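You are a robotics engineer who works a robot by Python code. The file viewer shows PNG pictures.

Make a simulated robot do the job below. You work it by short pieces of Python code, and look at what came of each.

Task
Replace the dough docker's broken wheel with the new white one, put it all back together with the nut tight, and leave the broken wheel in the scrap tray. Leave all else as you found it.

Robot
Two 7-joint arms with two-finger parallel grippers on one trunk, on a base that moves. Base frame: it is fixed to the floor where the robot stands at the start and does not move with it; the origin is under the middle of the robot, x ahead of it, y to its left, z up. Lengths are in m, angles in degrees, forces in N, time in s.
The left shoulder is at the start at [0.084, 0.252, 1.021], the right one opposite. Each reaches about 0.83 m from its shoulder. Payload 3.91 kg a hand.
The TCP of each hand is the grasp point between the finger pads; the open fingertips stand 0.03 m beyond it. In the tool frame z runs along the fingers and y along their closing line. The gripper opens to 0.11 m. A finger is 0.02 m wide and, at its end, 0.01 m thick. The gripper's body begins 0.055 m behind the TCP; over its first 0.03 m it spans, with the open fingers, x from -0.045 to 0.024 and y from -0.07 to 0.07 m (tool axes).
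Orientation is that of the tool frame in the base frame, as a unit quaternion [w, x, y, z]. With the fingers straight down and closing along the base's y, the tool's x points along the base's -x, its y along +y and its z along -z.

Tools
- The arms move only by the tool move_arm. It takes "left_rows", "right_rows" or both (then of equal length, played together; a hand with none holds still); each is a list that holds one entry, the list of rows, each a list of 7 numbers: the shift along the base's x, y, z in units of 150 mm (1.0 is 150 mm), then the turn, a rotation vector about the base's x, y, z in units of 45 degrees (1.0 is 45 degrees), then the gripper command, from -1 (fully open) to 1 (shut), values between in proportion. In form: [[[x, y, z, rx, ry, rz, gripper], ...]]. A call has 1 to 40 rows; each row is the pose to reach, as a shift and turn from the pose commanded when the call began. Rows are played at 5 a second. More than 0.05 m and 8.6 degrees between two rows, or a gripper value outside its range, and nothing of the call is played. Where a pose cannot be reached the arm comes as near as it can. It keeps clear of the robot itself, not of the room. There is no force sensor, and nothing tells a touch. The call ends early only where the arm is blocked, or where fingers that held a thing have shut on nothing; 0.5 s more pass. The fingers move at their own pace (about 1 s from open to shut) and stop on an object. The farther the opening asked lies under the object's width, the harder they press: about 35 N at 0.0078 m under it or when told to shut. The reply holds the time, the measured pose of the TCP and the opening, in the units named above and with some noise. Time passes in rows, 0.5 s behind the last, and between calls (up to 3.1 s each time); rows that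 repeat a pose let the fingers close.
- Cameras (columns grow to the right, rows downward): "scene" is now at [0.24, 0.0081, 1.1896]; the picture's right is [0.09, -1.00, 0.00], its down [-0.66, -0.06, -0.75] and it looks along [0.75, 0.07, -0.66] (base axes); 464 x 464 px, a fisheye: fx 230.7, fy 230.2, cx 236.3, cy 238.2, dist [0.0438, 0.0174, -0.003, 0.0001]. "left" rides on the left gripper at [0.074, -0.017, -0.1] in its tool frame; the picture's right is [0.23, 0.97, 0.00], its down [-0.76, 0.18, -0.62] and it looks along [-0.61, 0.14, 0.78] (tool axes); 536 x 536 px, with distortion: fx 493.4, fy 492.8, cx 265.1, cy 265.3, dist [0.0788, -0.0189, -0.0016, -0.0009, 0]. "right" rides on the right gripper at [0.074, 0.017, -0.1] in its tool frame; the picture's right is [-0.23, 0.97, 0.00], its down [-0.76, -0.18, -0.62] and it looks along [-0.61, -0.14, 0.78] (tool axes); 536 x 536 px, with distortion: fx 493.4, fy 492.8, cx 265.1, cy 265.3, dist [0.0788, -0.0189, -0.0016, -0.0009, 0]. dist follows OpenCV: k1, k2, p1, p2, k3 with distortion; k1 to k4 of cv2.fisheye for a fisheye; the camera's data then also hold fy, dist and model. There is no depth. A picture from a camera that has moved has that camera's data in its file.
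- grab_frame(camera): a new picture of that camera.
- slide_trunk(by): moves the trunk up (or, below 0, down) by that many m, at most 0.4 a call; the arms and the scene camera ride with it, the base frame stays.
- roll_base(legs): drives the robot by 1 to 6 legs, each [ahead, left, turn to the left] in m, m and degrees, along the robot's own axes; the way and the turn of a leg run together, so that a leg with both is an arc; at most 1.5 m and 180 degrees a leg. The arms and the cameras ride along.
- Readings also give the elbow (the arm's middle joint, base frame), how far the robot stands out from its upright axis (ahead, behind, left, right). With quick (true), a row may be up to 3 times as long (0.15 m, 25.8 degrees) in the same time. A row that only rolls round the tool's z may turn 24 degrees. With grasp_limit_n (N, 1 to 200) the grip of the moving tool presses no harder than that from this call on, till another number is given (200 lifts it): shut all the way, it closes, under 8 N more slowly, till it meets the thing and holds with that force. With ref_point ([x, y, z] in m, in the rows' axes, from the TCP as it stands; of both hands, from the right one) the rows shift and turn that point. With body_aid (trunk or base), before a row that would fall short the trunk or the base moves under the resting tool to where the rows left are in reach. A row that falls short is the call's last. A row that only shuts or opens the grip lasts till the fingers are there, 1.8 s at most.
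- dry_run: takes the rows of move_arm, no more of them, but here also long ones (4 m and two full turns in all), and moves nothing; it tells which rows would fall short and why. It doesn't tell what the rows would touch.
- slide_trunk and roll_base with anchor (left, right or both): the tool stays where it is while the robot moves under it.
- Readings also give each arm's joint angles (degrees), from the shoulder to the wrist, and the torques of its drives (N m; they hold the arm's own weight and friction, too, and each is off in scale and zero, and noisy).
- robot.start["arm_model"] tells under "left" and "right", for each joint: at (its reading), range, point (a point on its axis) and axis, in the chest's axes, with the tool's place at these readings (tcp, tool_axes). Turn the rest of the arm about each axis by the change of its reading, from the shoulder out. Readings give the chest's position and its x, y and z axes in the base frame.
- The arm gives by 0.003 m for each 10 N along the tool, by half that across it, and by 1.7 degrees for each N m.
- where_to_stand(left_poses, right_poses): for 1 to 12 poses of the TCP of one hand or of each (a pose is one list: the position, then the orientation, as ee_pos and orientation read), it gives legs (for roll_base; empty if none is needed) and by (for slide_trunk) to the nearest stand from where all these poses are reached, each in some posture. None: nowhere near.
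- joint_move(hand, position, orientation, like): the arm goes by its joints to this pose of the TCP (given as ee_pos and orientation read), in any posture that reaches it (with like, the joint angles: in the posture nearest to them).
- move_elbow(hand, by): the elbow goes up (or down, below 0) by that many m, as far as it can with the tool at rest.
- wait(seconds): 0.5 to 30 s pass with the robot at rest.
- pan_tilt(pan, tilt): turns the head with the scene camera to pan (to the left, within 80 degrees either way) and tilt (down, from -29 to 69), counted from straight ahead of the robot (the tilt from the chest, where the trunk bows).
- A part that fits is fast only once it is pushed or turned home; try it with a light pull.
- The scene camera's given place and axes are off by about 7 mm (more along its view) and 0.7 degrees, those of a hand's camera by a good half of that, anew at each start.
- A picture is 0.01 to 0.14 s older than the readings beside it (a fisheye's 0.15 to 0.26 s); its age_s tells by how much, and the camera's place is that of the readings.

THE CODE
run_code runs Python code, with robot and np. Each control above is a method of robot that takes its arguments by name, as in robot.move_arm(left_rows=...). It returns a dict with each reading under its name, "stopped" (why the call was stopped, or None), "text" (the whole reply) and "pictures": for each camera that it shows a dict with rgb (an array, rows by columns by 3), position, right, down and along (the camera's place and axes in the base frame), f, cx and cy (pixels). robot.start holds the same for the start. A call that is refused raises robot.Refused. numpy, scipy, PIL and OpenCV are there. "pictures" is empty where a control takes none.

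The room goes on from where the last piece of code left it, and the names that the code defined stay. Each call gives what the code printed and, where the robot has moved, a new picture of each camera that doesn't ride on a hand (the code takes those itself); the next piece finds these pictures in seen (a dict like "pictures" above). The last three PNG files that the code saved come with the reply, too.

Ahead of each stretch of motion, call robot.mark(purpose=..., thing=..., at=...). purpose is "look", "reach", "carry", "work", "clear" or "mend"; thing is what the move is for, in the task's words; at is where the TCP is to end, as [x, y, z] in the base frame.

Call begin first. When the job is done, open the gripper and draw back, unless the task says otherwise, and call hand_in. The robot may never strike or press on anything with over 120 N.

Request:
begin()

```text
The code runs in /workdir/runs/start0.
time_s: 0.0
left_ee_pos: [0.45, 0.2779, 1.0941]
left_orientation: [0.0, 0.0, 1.0, 0.0]
left_gripper_width: 0.11
left_joint angles: [154.7, 51.4, -82.8, 101.6, -63.3, 115.2, -122.5]
left_joint torques: [13.63, -5.57, 7.26, -3.34, 0.33, 0.11, 0.12]
left_elbow: [0.2809, 0.4945, 1.1412]
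right_ee_pos: [0.5039, -0.1359, 1.1929]
right_orientation: [0.0, 0.001, 1.0, 0.0]
right_gripper_width: 0.1102
right_joint angles: [166.9, 20.5, -92.9, 67.3, -56.0, 115.2, -126.3]
right_joint torques: [16.08, -0.83, 6.04, -3.01, 0.01, 0.05, -0.18]
right_elbow: [0.3233, -0.3384, 1.2396]
trunk travel left (down, up): [-0.282, 0.233]
robot x, y, heading: [-0.0013, 0.0003, 0.0]
stands out: [0.556, 0.318, 0.565, 0.41]
chest position: [0.0669, 0.0014, 1.0326]
chest axes: [[0.8234, 0.0, -0.5675], [0.0, 1.0, 0.0], [0.5675, 0.0, 0.8234]]
head pan, tilt: [5.2, 41.2]
at 0 s; pictures: scene
```

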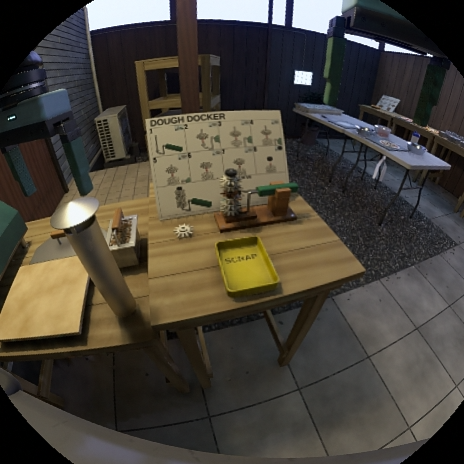

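```python
from PIL import Image
import cv2, json
print(robot.start.keys())
print(robot.start['arm_model'])
def save(p,name,scale=2,crop=None):
    im=Image.fromarray(p['rgb'])
    if crop: im=im.crop(crop)
    im=im.resize((int(im.width*scale),int(im.height*scale)),Image.LANCZOS)
    im.save(name)
P0={}
for c in ['scene','left','right']:
    r=robot.grab_frame(camera=c)
    p=r['pictures'][c]; P0[c]=p
    print(c,{k:v for k,v in p.items() if k!='rgb'})
save(P0['scene'],'s.png',5,(130,95,330,305))
save(P0['left'],'l.png',2);save(P0['right'],'r.png',2)
```

```text
dict_keys(['stopped', 'text', 'time_s', 'left_ee_pos', 'left_orientation', 'left_gripper_width', 'left_joint angles', 'left_joint torques', 'left_elbow', 'right_ee_pos', 'right_orientation', 'right_gripper_width', 'right_joint angles', 'right_joint torques', 'right_elbow', 'trunk travel left (down, up)', 'robot x, y, heading', 'stands out', 'chest position', 'chest axes', 'head pan, tilt', 'pictures', 'arm_model'])
{'left': {'at': [154.72, 51.42, -82.77, 101.56, -63.28, 115.16, -122.52], 'range': [[-66.0, 170.0], [-23.0, 147.0], [-147.0, 147.0], [2.0, 144.0], [-164.0, 164.0], [-115.0, 115.0], [-172.0, 172.0]], 'point': [[0.02, 0.182, 0.0], [0.02, 0.252, 0.0], [0.0466, 0.33, 0.0563], [0.1152, 0.4936, 0.2103], [0.14, 0.4379, 0.293], [0.1733, 0.2785, 0.4239], [0.2046, 0.2785, 0.3787]], 'axis': [[0.0, -1.0, 0.0], [-0.9042, 0.0, 0.4271], [-0.2663, -0.7817, -0.5639], [0.939, -0.0784, -0.3347], [-0.1597, 0.7627, -0.6267], [0.6942, 0.5381, 0.4781], [-0.5674, 0.0003, 0.8234]], 'slides': [False, False, False, False, False, False, False], 'tcp': [0.2812, 0.2785, 0.2675], 'tool_axes': [[-0.8234, -0.0006, -0.5674], [-0.0003, 1.0, -0.0006], [0.5674, -0.0003, -0.8234]]}, 'right': {'at': [166.89, 20.45, -92.91, 67.34, -55.97, 115.16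, -126.28], 'range': [[-66.0, 170.0], [-23.0, 147.0], [-147.0, 147.0], [2.0, 144.0], [-164.0, 164.0], [-115.0, 115.0], [-172.0, 172.0]], 'point': [[0.02, -0.182, 0.0], [0.02, -0.252, 0.0], [0.0412, -0.2869, 0.0911], [0.0946, -0.3402, 0.3135], [0.1187, -0.2891, 0.3994], [0.1606, -0.1368, 0.5361], [0.1918, -0.1368, 0.4908]], 'axis': [[0.0, -1.0, 0.0], [0.9739, 0.0, -0.2269], [0.2126, -0.3494, 0.9125], [-0.9686, 0.0476, 0.2439], [0.2006, 0.7289, 0.6546], [-0.6636, 0.5927, -0.4565], [0.567, 0.0004, -0.8237]], 'slides': [False, False, False, False, False, False, False], 'tcp': [0.2684, -0.1367, 0.3796], 'tool_axes': [[-0.8237, 0.0012, -0.567], [0.0008, 1.0, 0.001], [0.567, 0.0004, -0.8237]]}}
scene {'position': array([0.24  , 0.0081, 1.1896]), 'right': array([ 0.0901, -0.9959,  0.    ]), 'down': array([-0.6563, -0.0594, -0.7521]), 'along': array([ 0.7491,  0.0678, -0.659 ]), 'f': 230.7, 'cx': 236.3, 'cy': 238.2, 'fy': 230.2, 'dist': array([ 0.0438,  0.0174, -0.003 ,  0.0001]), 'model': 'fisheye', 'age_s': 0.242}
left {'position': array([0.3785, 0.2615, 1.1932]), 'right': array([-0.2287,  0.9735, -0.001 ]), 'down': array([0.7617, 0.1796, 0.6225]), 'along': array([ 0.6062,  0.1416, -0.7826]), 'f': 493.4, 'cx': 265.1, 'cy': 265.3, 'fy': 492.8, 'dist': array([ 0.0788, -0.0189, -0.0016, -0.0009,  0.    ]), 'model': 'radial', 'age_s': 0.035}
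right {'position': array([ 0.4305, -0.1193,  1.292 ]), 'right': array([ 2.280e-01,  9.737e-01, -6.000e-04]), 'down': array([ 0.762 , -0.1781,  0.6225]), 'along': array([ 0.606 , -0.1424, -0.7825]), 'f': 493.4, 'cx': 265.1, 'cy': 265.3, 'fy': 492.8, 'dist': array([ 0.0788, -0.0189, -0.0016, -0.0009,  0.    ]), 'model': 'radial', 'age_s': 0.047}
at 0 s; pictures: s.png, l.png, r.png
```

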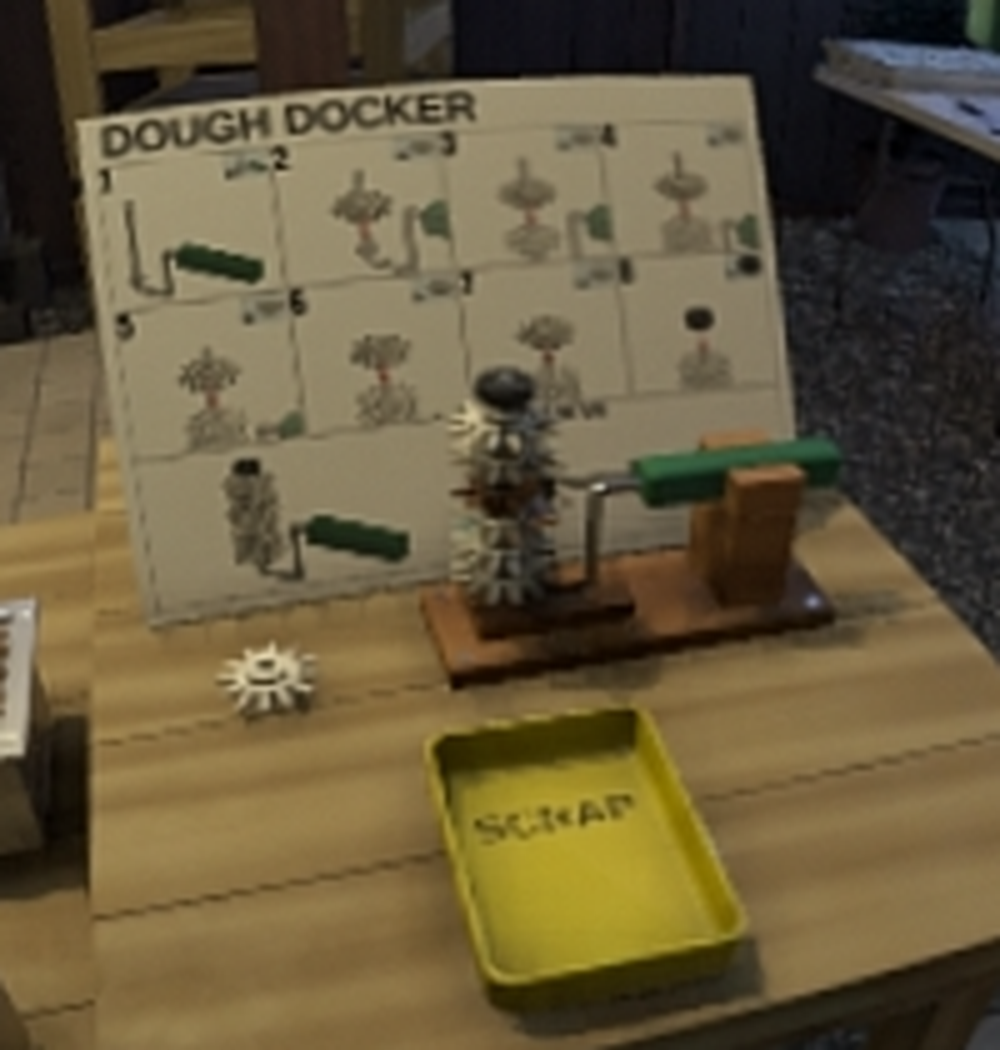

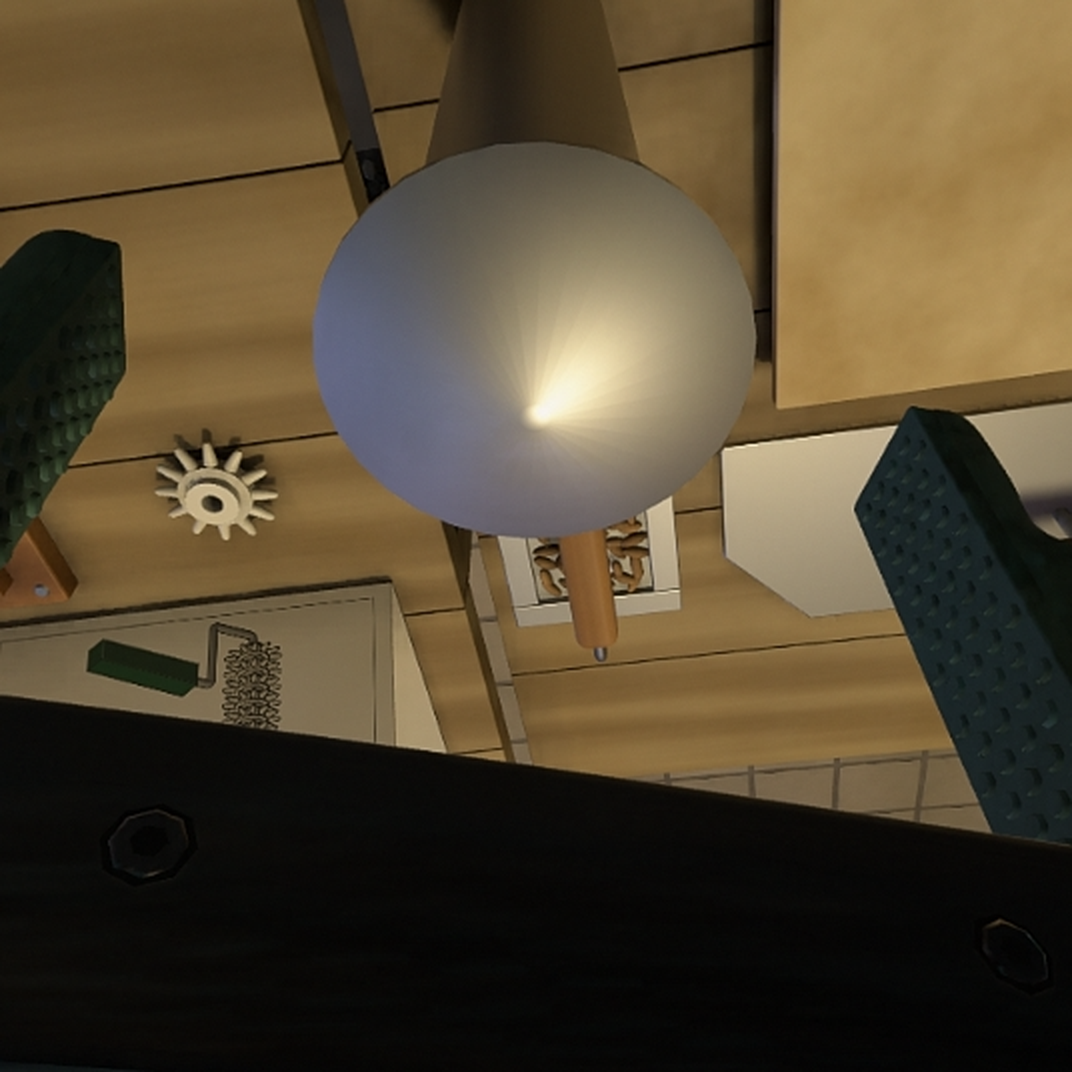

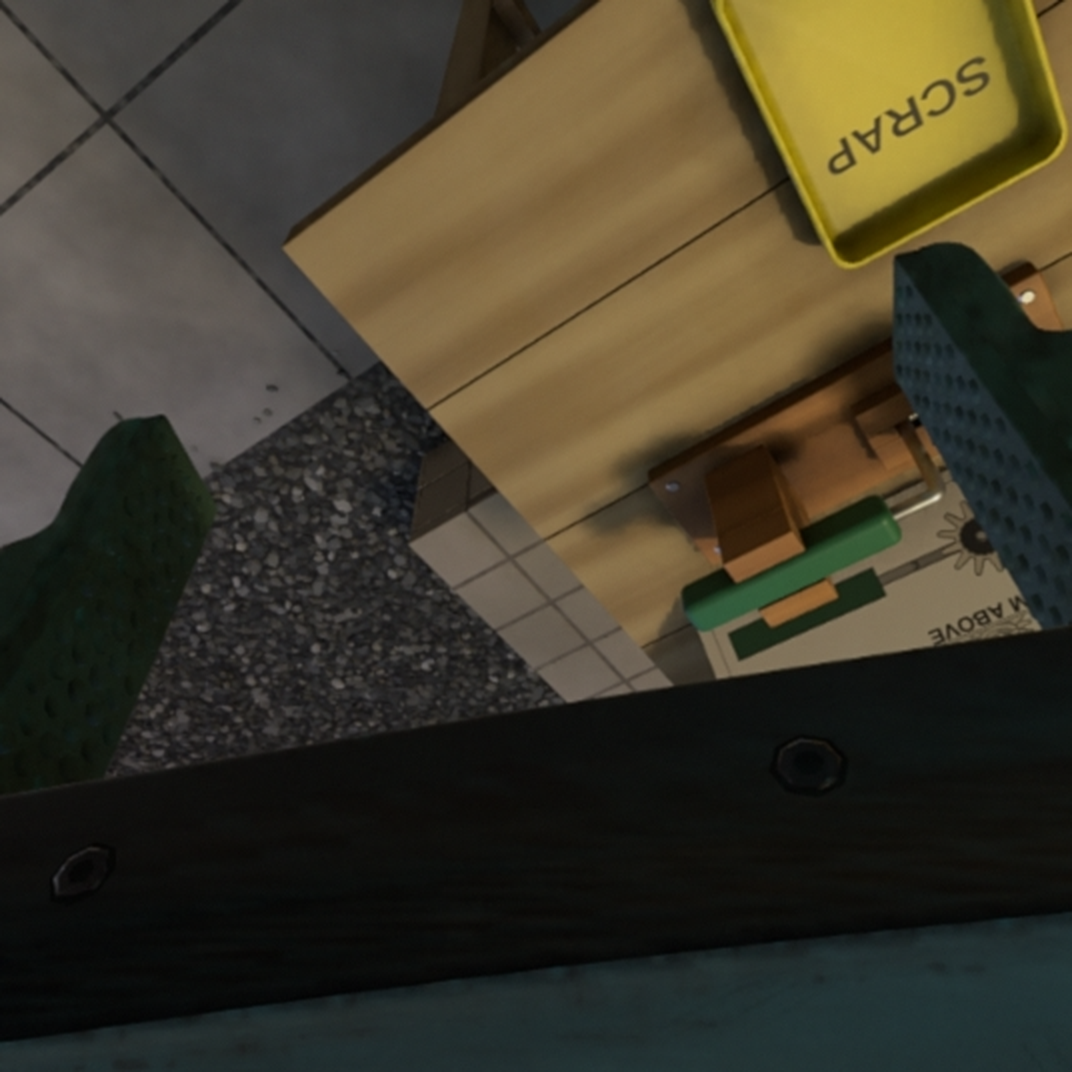

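```python
from scipy.spatial.transform import Rotation as Rot, Slerp
def Kof(p): return np.array([[p['f'],0,p['cx']],[0,p.get('fy',p['f']),p['cy']],[0,0,1.]])
def Rof(p):
    R=np.array([p['right'],p['down'],p['along']]).T
    u,s,vt=np.linalg.svd(R); return u@vt
def ray(p,u,v):
    pt=np.array([[[u,v]]],float)
    if p.get('model')=='fisheye': n=cv2.fisheye.undistortPoints(pt,Kof(p),np.array(p['dist']))
    else: n=cv2.undistortPoints(pt,Kof(p),np.array(p['dist']))
    d=Rof(p)@np.array([n[0,0,0],n[0,0,1],1.]); return np.array(p['position']),d/np.linalg.norm(d)
def proj(p,X):
    X=np.atleast_2d(X).astype(float); Xc=(X-p['position'])@Rof(p)
    if p.get('model')=='fisheye': uv,_=cv2.fisheye.projectPoints(Xc.reshape(-1,1,3),np.zeros(3),np.zeros(3),Kof(p),np.array(p['dist']))
    else: uv,_=cv2.projectPoints(Xc.reshape(-1,1,3),np.zeros(3),np.zeros(3),Kof(p),np.array(p['dist']))
    return uv.reshape(-1,2)
def onz(p,u,v,z):
    o,d=ray(p,u,v); return o+d*(z-o[2])/d[2]
def tri(obs):
    A=np.zeros((3,3));b=np.zeros(3);rs=[ray(*o) for o in obs]
    for o,d in rs:
        M=np.eye(3)-np.outer(d,d);A+=M;b+=M@o
    X=np.linalg.solve(A,b)
    return X,[np.linalg.norm(np.cross(X-o,d)) for o,d in rs]
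def grab(c,n=1):
    ps=[robot.grab_frame(camera=c) for i in range(n)]
    p=dict(ps[-1]['pictures'][c])
    p['rgb']=np.mean([q['pictures'][c]['rgb'].astype(float) for q in ps],0).round().astype(np.uint8)
    for k in ['position','right','down','along']: p[k]=np.mean([q['pictures'][c][k] for q in ps],0)
    p['rd']={k:v for k,v in ps[-1].items() if k!='pictures'}
    return p
np.set_printoptions(precision=4,suppress=True)
S0=grab('scene',10)
print(S0['rd'].keys())
def sc(x,y): return (130+(x+.5)/5-.5,95+(y+.5)/5-.5)
print('new wheel',tri([(S0,*sc(267,663)),(P0['left'],213/2,503/2)]))
print('table corner',tri([(S0,366,271),(P0['right'],284/2,246/2)]))
print('screw R',tri([(S0,*sc(815,603)),(P0['right'],671/2,487/2)]))
print('screw L',tri([(S0,*sc(466,661)),(P0['right'],1027/2,297/2)]))
print('tray corner',tri([(S0,*sc(642,708)),(P0['right'],843/2,266/2)]))
print('chimney',tri([(S0,74,200),(P0['left'],537/2,414/2)]))
save(S0,'s.png',10,(205,155,305,240))
save(S0,'s2.png',2.3)
```

```text
dict_keys(['stopped', 'text', 'taken'])
new wheel (array([0.676 , 0.183 , 0.8321]), [np.float64(0.0002387786507475652), np.float64(0.00023877865074758734)])
table corner (array([ 0.6115, -0.2942,  0.7758]), [np.float64(0.003947887626097494), np.float64(0.003947887626097522)])
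screw R (array([ 0.8035, -0.113 ,  0.7959]), [np.float64(0.004240580841106395), np.float64(0.004240580841106402)])
screw L (array([0.718 , 0.0844, 0.804 ]), [np.float64(0.004063083010690791), np.float64(0.004063083010690795)])
tray corner (array([ 0.6704, -0.0103,  0.8187]), [np.float64(0.004530409590425497), np.float64(0.004530409590425535)])
chimney (array([0.4793, 0.2835, 1.0329]), [np.float64(0.00437261212306277), np.float64(0.0043726121230628495)])
at 0 s; pictures: s.png, s2.png
```

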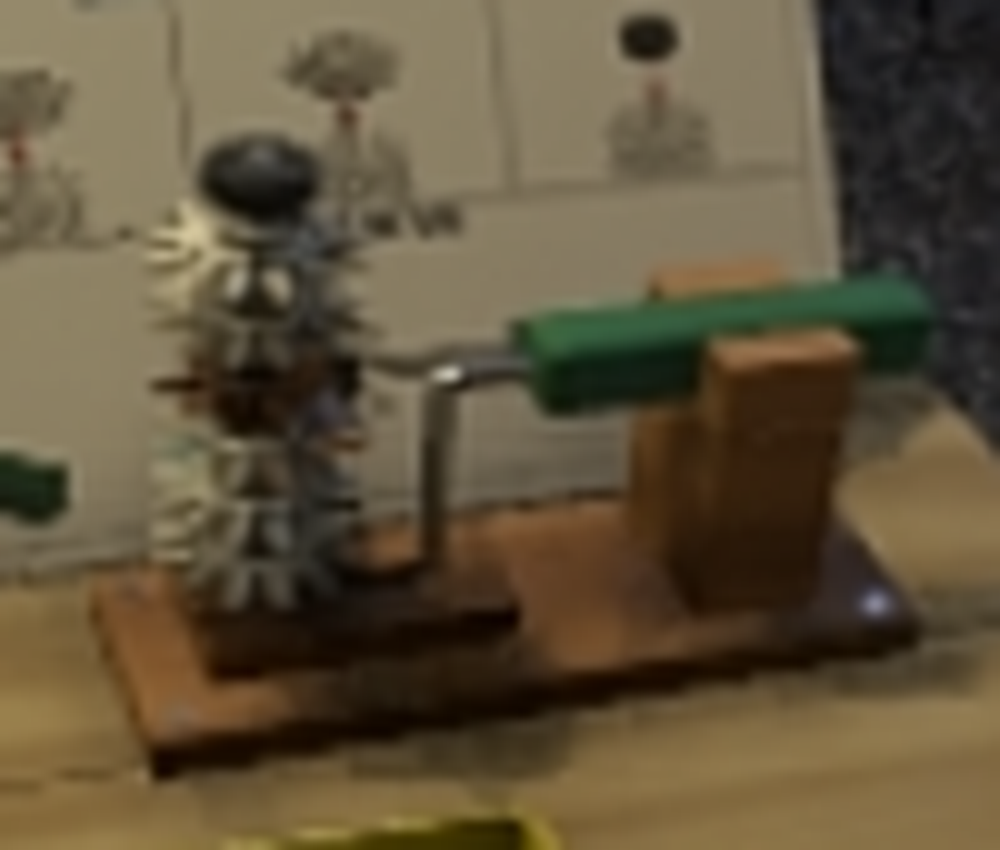

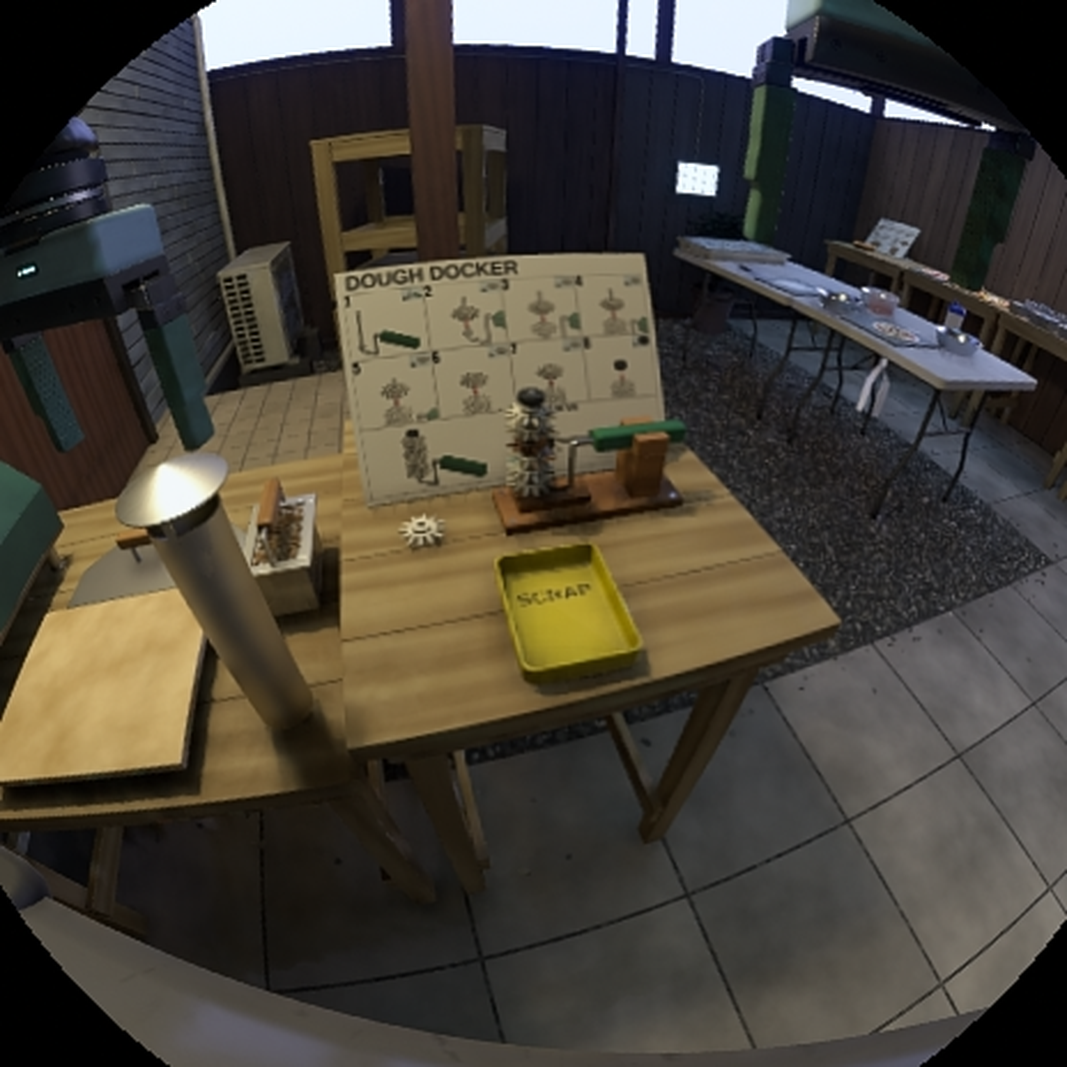

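```python
def ortho(p,z,xr,yr,res,name,step=0.1):
    xs=np.arange(xr[1],xr[0],-res);ys=np.arange(yr[1],yr[0],-res)
    X,Y=np.meshgrid(xs,ys,indexing='ij')
    uv=proj(p,np.stack([X.ravel(),Y.ravel(),np.full(X.size,z)],1)).reshape(*X.shape,2).astype(np.float32)
    im=cv2.remap(p['rgb'],uv[...,0],uv[...,1],cv2.INTER_CUBIC)
    if step:
        for x in np.arange(np.ceil(xr[0]/step)*step,xr[1],step):
            r=int(round((xr[1]-x)/res));im[min(r,im.shape[0]-1),::4]=(0,255,255);cv2.putText(im,'%.2f'%x,(2,r-2),0,.45,(0,255,255))
        for y in np.arange(np.ceil(yr[0]/step)*step,yr[1],step):
            c=int(round((yr[1]-y)/res));im[::4,min(c,im.shape[1]-1)]=(0,255,255);cv2.putText(im,'%.2f'%y,(c+2,12),0,.45,(0,255,255))
    if name: Image.fromarray(im).save(name)
    return im
ortho(S0,0.80,(0.2,1.1),(-0.4,0.7),0.001,'o.png');
ortho(S0,0.0,(-0.2,1.4),(-0.8,1.0),0.002,'o2.png');
b=onz(S0,205+25.5,155+58,0.835);print(b)
o,d=ray(S0,205+25.5,155+16);print(o+d*(b[0]-o[0])/d[0])
def Q(yaw,tilt=0):
    R=Rot.from_euler('z',yaw,degrees=True)*Rot.from_euler('y',-tilt,degrees=True)*Rot.from_quat([0,1,0,0])
    return R
def wq(R): q=R.as_quat();return [float(q[3]),float(q[0]),float(q[1]),float(q[2])]
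poses=[[0.74,0.06,1.02]+wq(Q(22)),[0.74,0.06,0.92]+wq(Q(22)),[0.70,0.19,0.84]+wq(Q(22)),[0.58,0.0,0.85]+wq(Q(22)),[0.65,-0.15,0.84]+wq(Q(22))]
print(robot.where_to_stand(right_poses=poses))
print(robot.where_to_stand(left_poses=poses))
print(robot.start['text'])
```

```text
[0.7438 0.0693 0.835 ]
[0.7438 0.0675 0.9579]
{'stopped': None, 'text': 'legs: [[0.15, 0.15, 0.0], [0.0, 0.0, 15.0]]\nby: 0.0', 'legs': [[0.15, 0.15, 0.0], [0.0, 0.0, 15.0]], 'by': 0.0, 'pictures': {}}
{'stopped': None, 'text': 'legs: [[0.225, -0.075, 0.0]]\nby: 0.0', 'legs': [[0.225, -0.075, 0.0]], 'by': 0.0, 'pictures': {}}
time_s: 0.0
left_ee_pos: [0.45, 0.2779, 1.0941]
left_orientation: [0.0, 0.0, 1.0, 0.0]
left_gripper_width: 0.11
left_joint angles: [154.7, 51.4, -82.8, 101.6, -63.3, 115.2, -122.5]
left_joint torques: [13.63, -5.57, 7.26, -3.34, 0.33, 0.11, 0.12]
left_elbow: [0.2809, 0.4945, 1.1412]
right_ee_pos: [0.5039, -0.1359, 1.1929]
right_orientation: [0.0, 0.001, 1.0, 0.0]
right_gripper_width: 0.1102
right_joint angles: [166.9, 20.5, -92.9, 67.3, -56.0, 115.2, -126.3]
right_joint torques: [16.08, -0.83, 6.04, -3.01, 0.01, 0.05, -0.18]
right_elbow: [0.3233, -0.3384, 1.2396]
trunk travel left (down, up): [-0.282, 0.233]
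robot x, y, heading: [-0.0013, 0.0003, 0.0]
stands out: [0.556, 0.318, 0.565, 0.41]
chest position: [0.0669, 0.0014, 1.0326]
chest axes: [[0.8234, 0.0, -0.5675], [0.0, 1.0, 0.0], [0.5675, 0.0, 0.8234]]
head pan, tilt: [5.2, 41.2]
at 0 s; pictures: scene, o.png, o2.png
```

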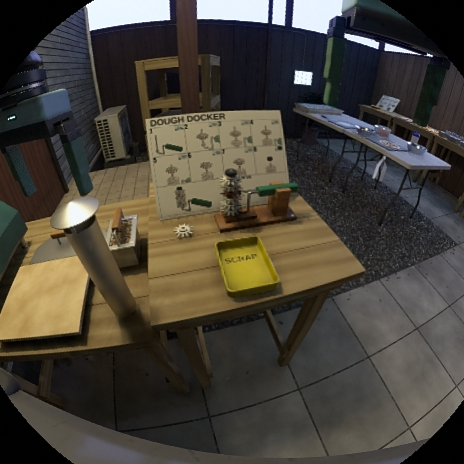

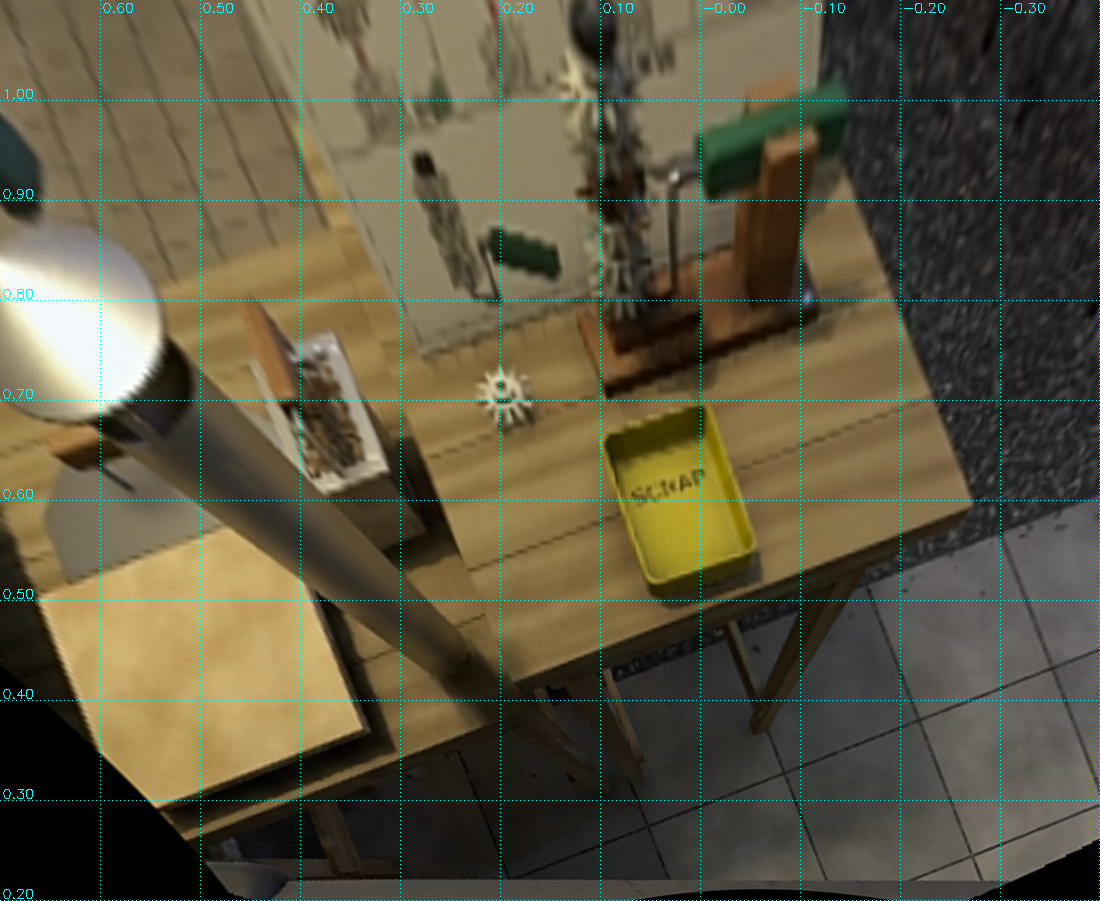

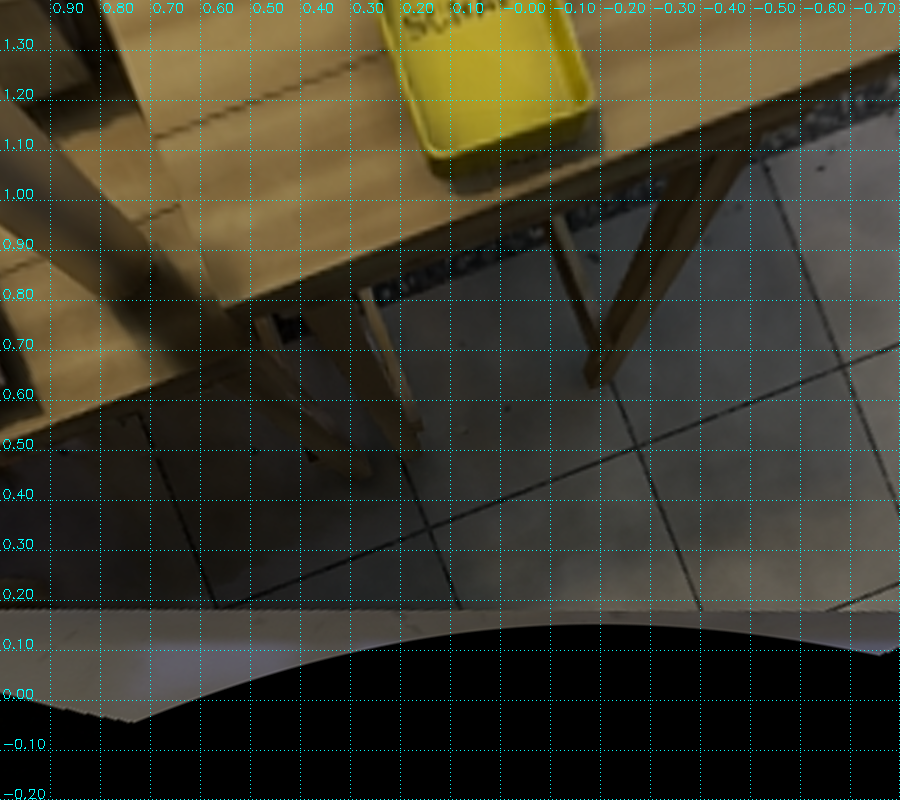

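```python
robot.mark(purpose="reach",thing="nut of the dough docker",at=[0.504,-0.136,1.343])
r=robot.slide_trunk(by=0.15)
print(r['text'])
S1=grab('scene',6);L1=grab('left',3);R1=grab('right',3)
save(S1,'s.png',2);save(L1,'l.png',2);save(R1,'r.png',2)
print(S1['position'])
```

```text
time_s: 2.4
left_ee_pos: [0.4521, 0.2804, 1.2416]
left_orientation: [-0.001, 0.0, 1.0, 0.0]
left_gripper_width: 0.11
left_joint angles: [142.5, 48.5, -84.0, 95.3, -66.2, 115.0, -126.8]
left_joint torques: [15.03, -4.98, 7.8, -2.71, 0.4, 0.17, 0.17]
left_elbow: [0.266, 0.4815, 1.2902]
right_ee_pos: [0.5052, -0.1373, 1.3411]
right_orientation: [-0.002, 0.0, 1.0, 0.001]
right_gripper_width: 0.1102
right_joint angles: [155.4, 16.4, -96.8, 58.0, -56.8, 115.2, -133.2]
right_joint torques: [16.94, -1.26, 5.84, -3.38, 0.05, 0.16, -0.15]
right_elbow: [0.3037, -0.3148, 1.3879]
trunk travel left (down, up): [-0.432, 0.083]
robot x, y, heading: [-0.0012, 0.0003, 0.0]
stands out: [0.559, 0.28, 0.552, 0.39]
chest position: [0.0371, 0.0009, 1.1781]
chest axes: [[0.9179, 0.0, -0.3969], [0.0, 1.0, 0.0], [0.3969, 0.0, 0.9179]]
head pan, tilt: [5.2, 41.2]
[0.1885 0.0081 1.3491]
at 2 s; pictures: scene, s.png, l.png, r.png
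```

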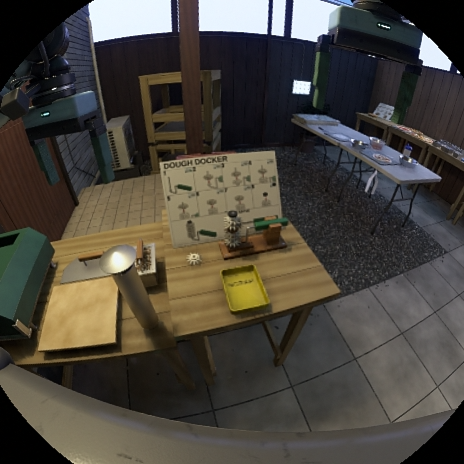

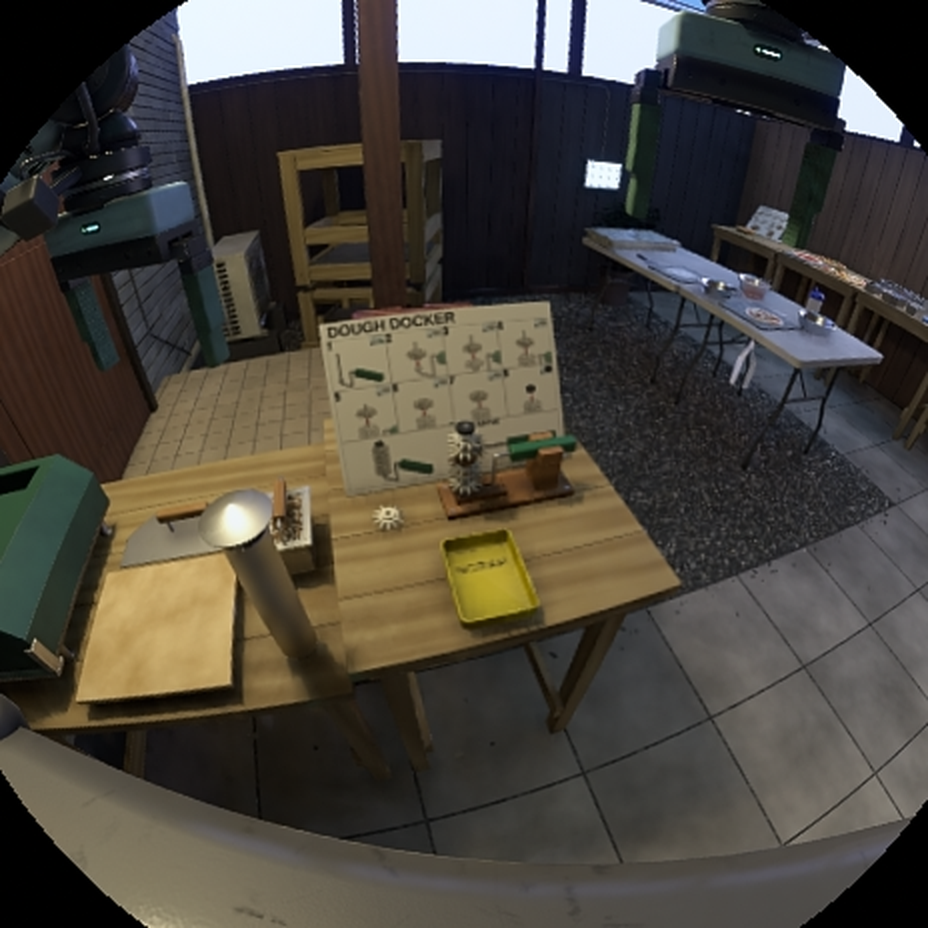

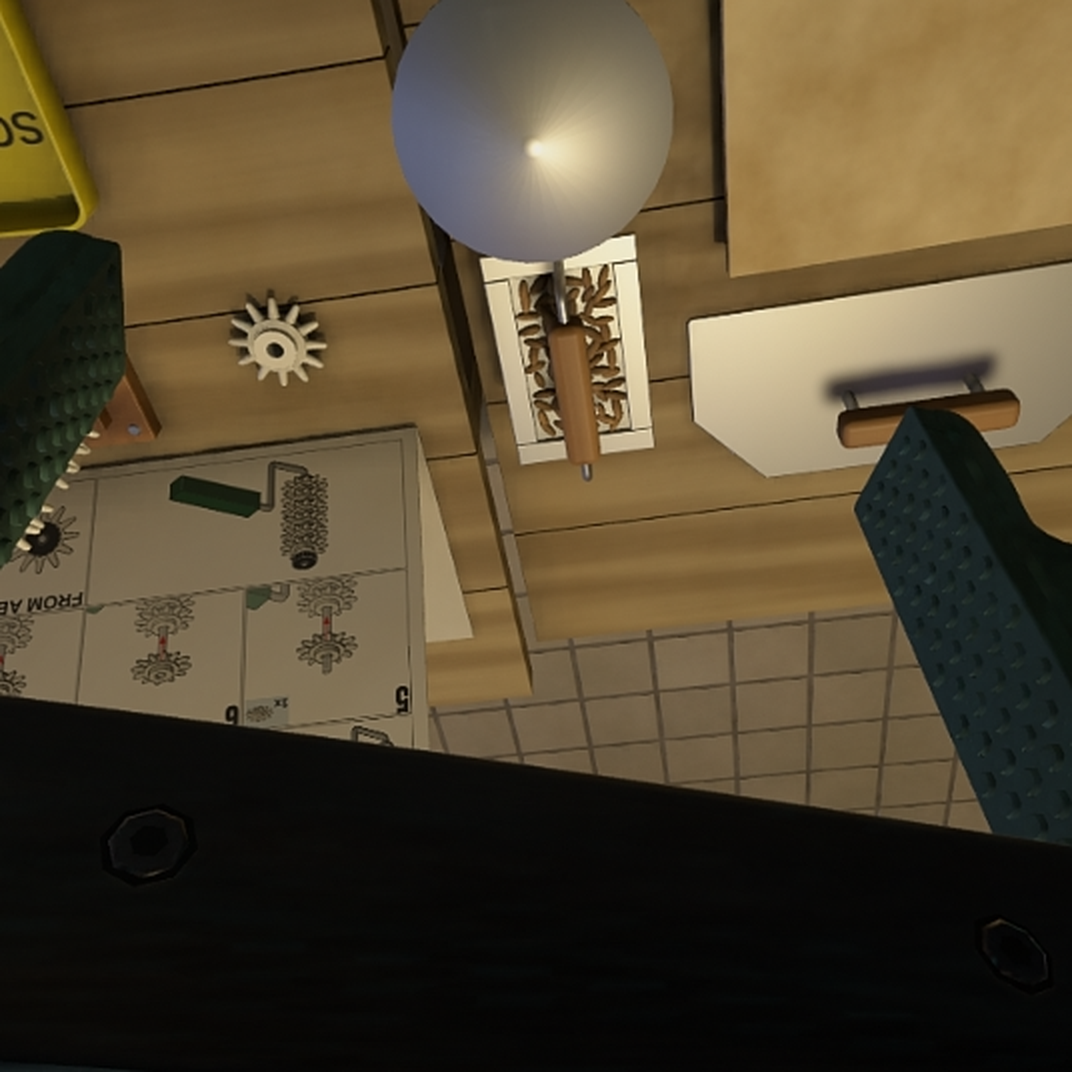

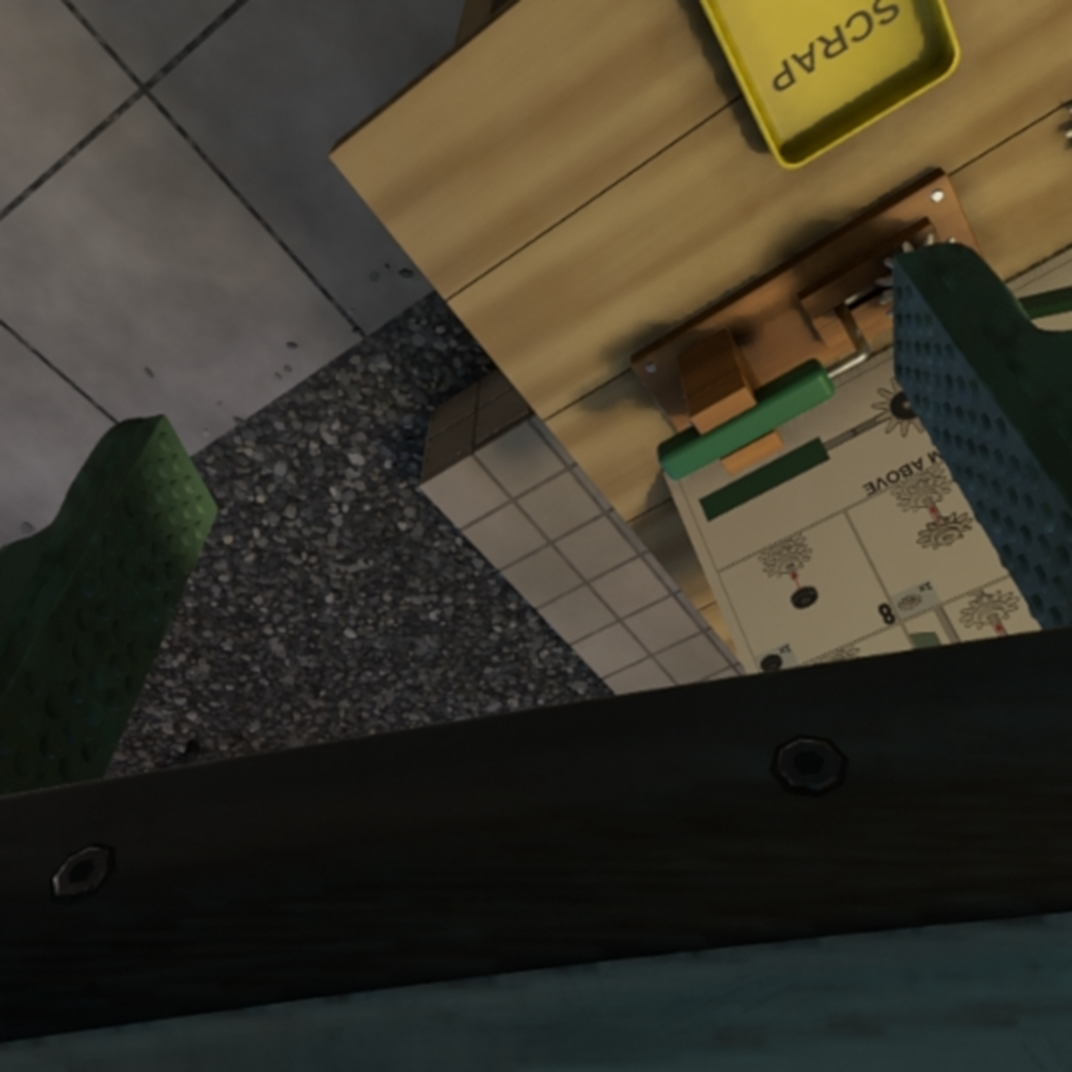

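```python
print('wheel',tri([(L1,275/2,351/2),(P0['left'],213/2,503/2)]))
print('sheet TL',tri([(S1,319/2,324/2),(S0,*sc(80,121))]))
print('sheet TR',tri([(S1,551/2,302/2),(S0,*sc(752,75))]))
robot.mark(purpose="reach",thing="nut of the dough docker",at=[0.71,0.04,1.341])
r=robot.roll_base(legs=[[0.183,-0.047,21]])
print(r['text'])
S2=grab('scene',6);L2=grab('left',3);R2=grab('right',3)
save(S2,'s.png',2);save(L2,'l.png',2);save(R2,'r.png',2)
```

```text
wheel (array([0.683 , 0.1812, 0.8233]), [np.float64(1.9041632798781172e-06), np.float64(1.904163279883363e-06)])
sheet TL (array([0.8734, 0.3264, 1.0652]), [np.float64(0.0011848446443028925), np.float64(0.0011848446443029853)])
sheet TR (array([ 0.9961, -0.0598,  1.066 ]), [np.float64(0.00033052403713255794), np.float64(0.00033052403713268024)])
time_s: 4.5
left_ee_pos: [0.5058, 0.41, 1.2431]
left_orientation: [0.0, -0.183, 0.983, 0.0]
left_gripper_width: 0.11
left_joint angles: [142.6, 48.5, -83.9, 95.3, -66.2, 115.1, -126.7]
left_joint torques: [14.58, -5.76, 7.36, -3.04, 0.29, 0.11, 0.13]
left_elbow: [0.2617, 0.531, 1.2935]
right_ee_pos: [0.7066, 0.0415, 1.3429]
right_orientation: [-0.001, -0.184, 0.983, 0.0]
right_gripper_width: 0.1102
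right_joint angles: [155.5, 16.4, -96.8, 58.1, -56.8, 115.2, -133.0]
right_joint torques: [16.64, -0.51, 5.97, -2.67, 0.03, 0.01, -0.17]
right_elbow: [0.5833, -0.1972, 1.3852]
trunk travel left (down, up): [-0.431, 0.084]
robot x, y, heading: [0.1885, -0.0124, 21.2]
stands out: [0.556, 0.28, 0.552, 0.39]
chest position: [0.221, -0.0, 1.1785]
chest axes: [[0.8563, 0.3317, -0.3959], [-0.3612, 0.9325, 0.0001], [0.3692, 0.1429, 0.9183]]
head pan, tilt: [5.2, 41.2]
at 5 s; pictures: scene, s.png, l.png, r.png
```

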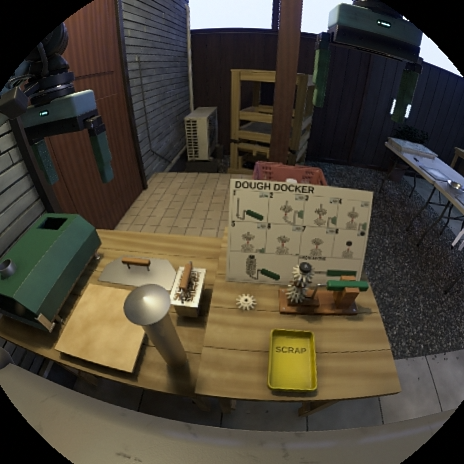

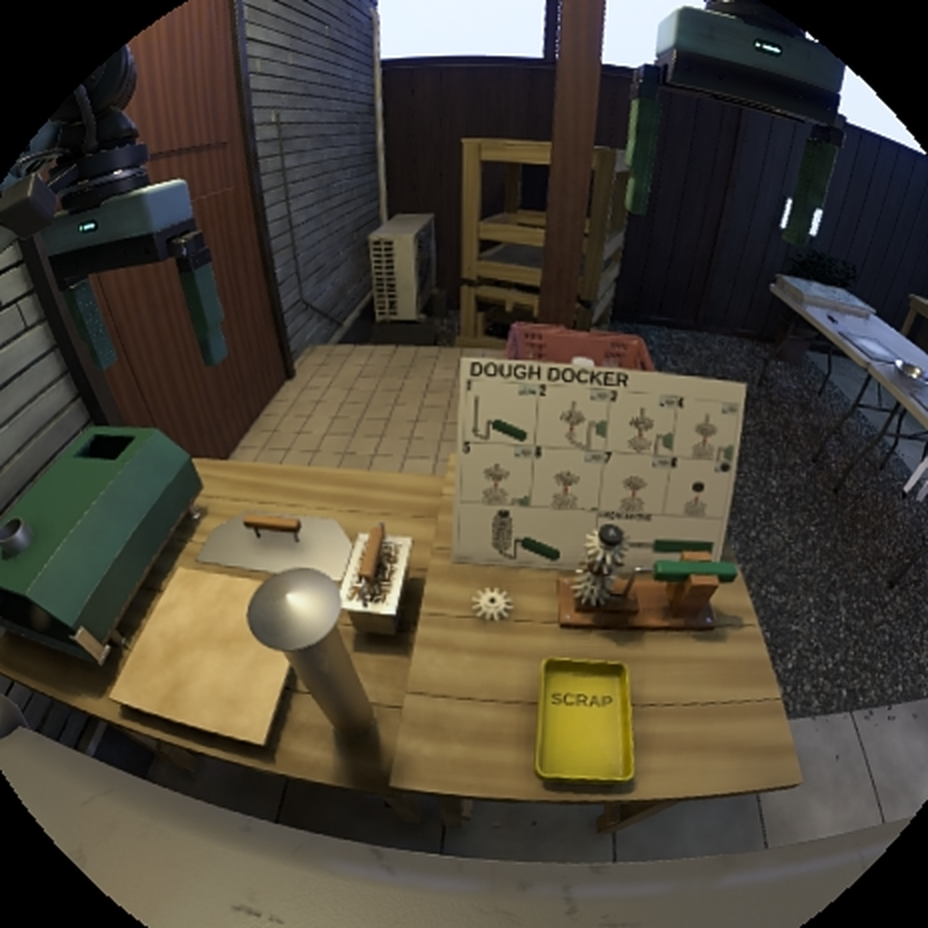

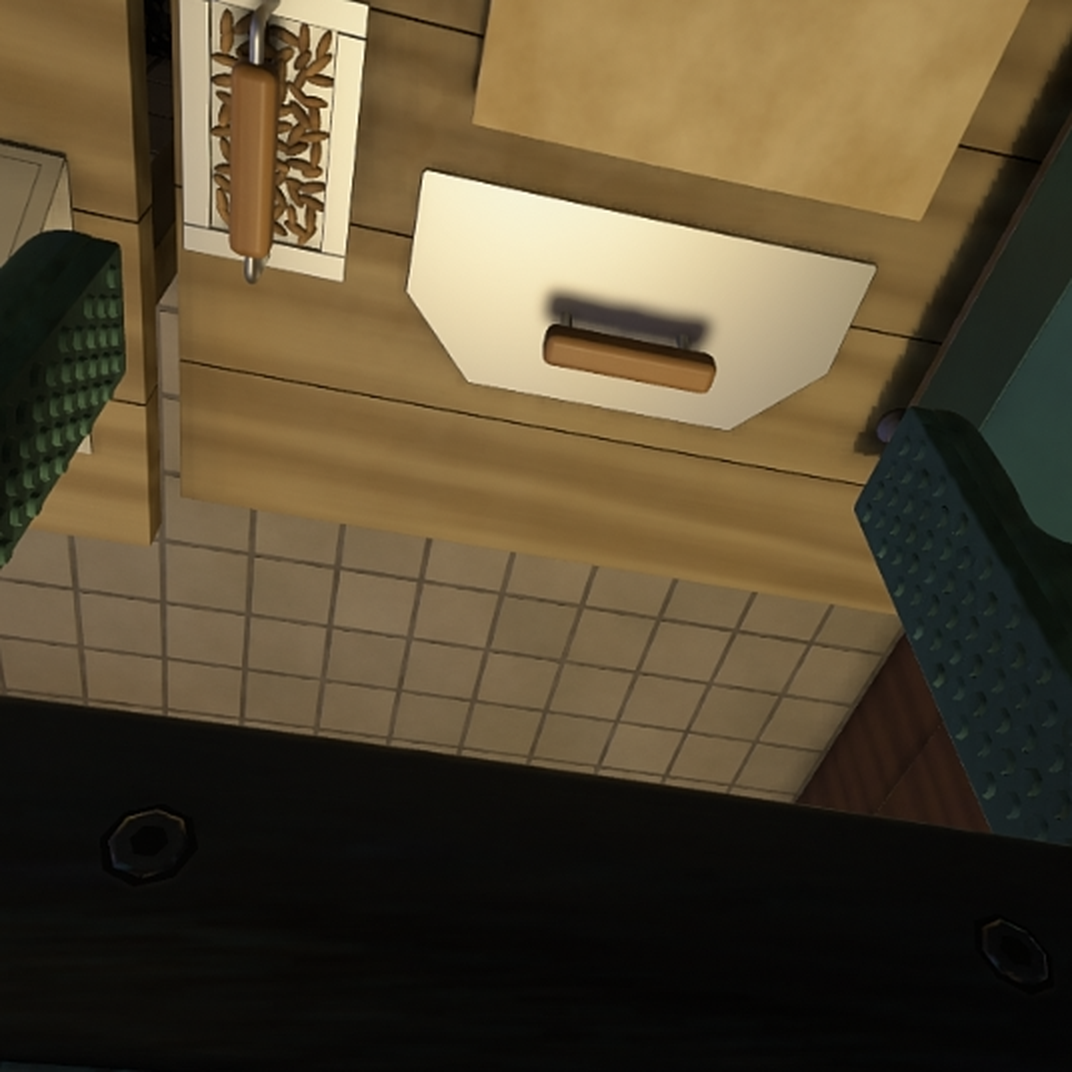

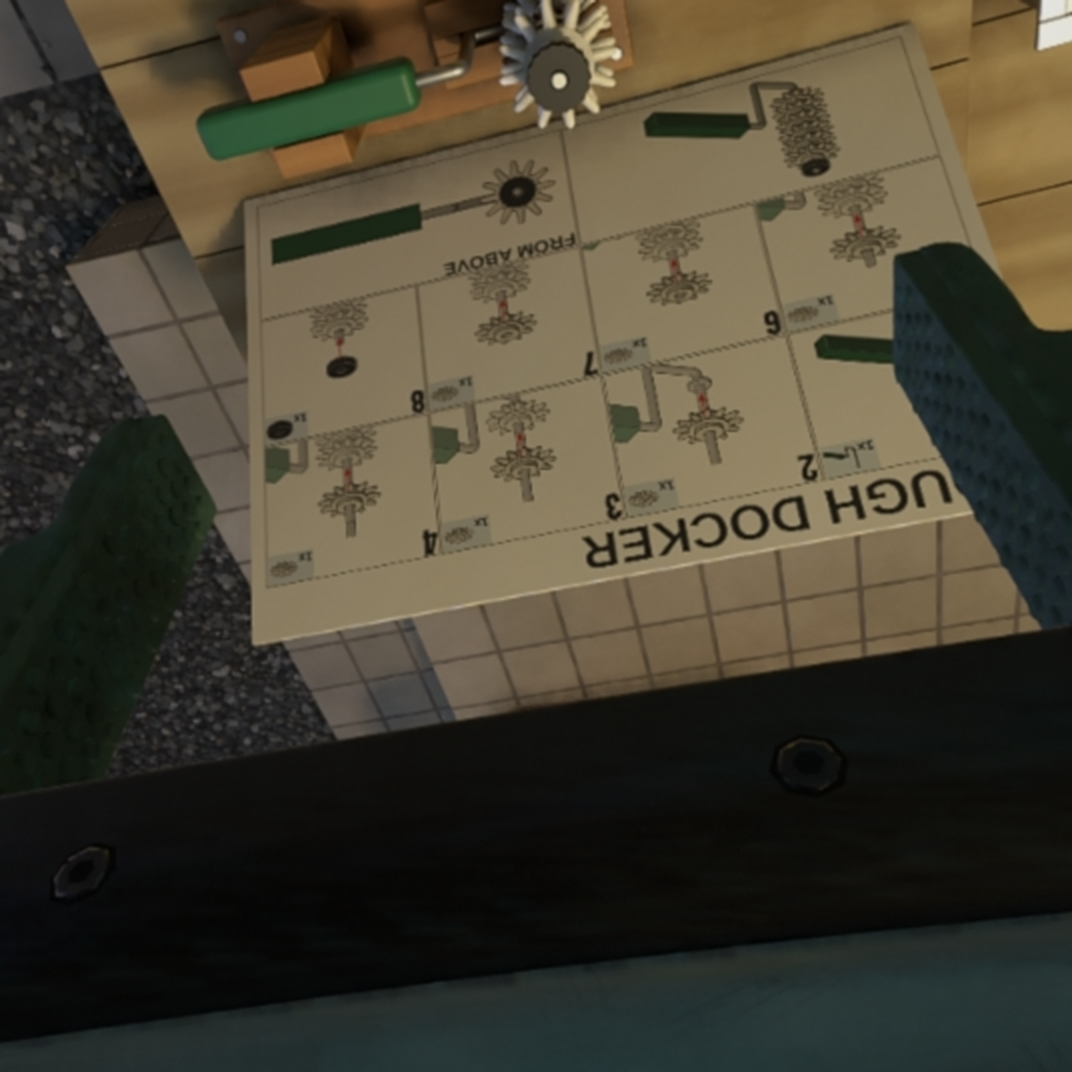

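```python
ps=[robot.grab_frame(camera='right') for i in range(6)]
for q in ps: print(q['pictures']['right']['position'],q['pictures']['right']['along'])
print(ps[-1]['text'])
print('nut',tri([(R2,558.5/2,79.5/2),(S0,205+25.3,155+15.3),(S2,611/2,533/2)]))
AM=robot.start['arm_model']['right']
def fk(q,rd):
    R=np.eye(3);t=np.zeros(3);pts=[]
    for a,p,q0,qq in zip(AM['axis'],AM['point'],AM['at'],q):
        a=np.array(a);p=np.array(p);pts.append(R@p+t)
        Ri=Rot.from_rotvec(a/np.linalg.norm(a)*np.radians(qq-q0)).as_matrix()
        t=t+R@(p-Ri@p);R=R@Ri
    C=np.array(rd['chest axes']).T;c=np.array(rd['chest position'])
    return c+C@(R@np.array(AM['tcp'])+t),C@R@np.array(AM['tool_axes']).T,[c+C@p for p in pts]
print(fk(r['right_joint angles'],r))
last=r
im=Image.fromarray(R2['rgb']).rotate(180).crop((30,200,450,536)).resize((1260,1008),Image.LANCZOS);im.save('r.png')
```

```text
[0.6304 0.0318 1.4423] [ 0.6152  0.0864 -0.7837]
[0.6304 0.0318 1.4423] [ 0.6152  0.0864 -0.7837]
[0.6304 0.0318 1.4423] [ 0.6152  0.0864 -0.7837]
[0.6304 0.0318 1.4423] [ 0.6152  0.0864 -0.7837]
[0.6304 0.0318 1.4423] [ 0.6152  0.0864 -0.7837]
[0.6304 0.0318 1.4423] [ 0.6152  0.0864 -0.7837]
taken
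nut (array([0.7491, 0.0677, 0.9546]), [np.float64(0.005982018427477014), np.float64(0.0026082324070577315), np.float64(0.00584181921001847)])
(array([0.7061, 0.0411, 1.3435]), array([[-0.9335, -0.3585, -0.0021],
       [-0.3585,  0.9335,  0.0008],
       [ 0.0017,  0.0015, -1.    ]]), [array([ 0.3039, -0.1631,  1.1706]), array([ 0.3291, -0.2284,  1.1706]), array([ 0.4055, -0.229 ,  1.2349]), array([ 0.5814, -0.2008,  1.3879]), array([ 0.6355, -0.1343,  1.4446]), array([0.7064, 0.0409, 1.5335]), array([0.7063, 0.041 , 1.4785])])
at 5 s; pictures: r.png
```

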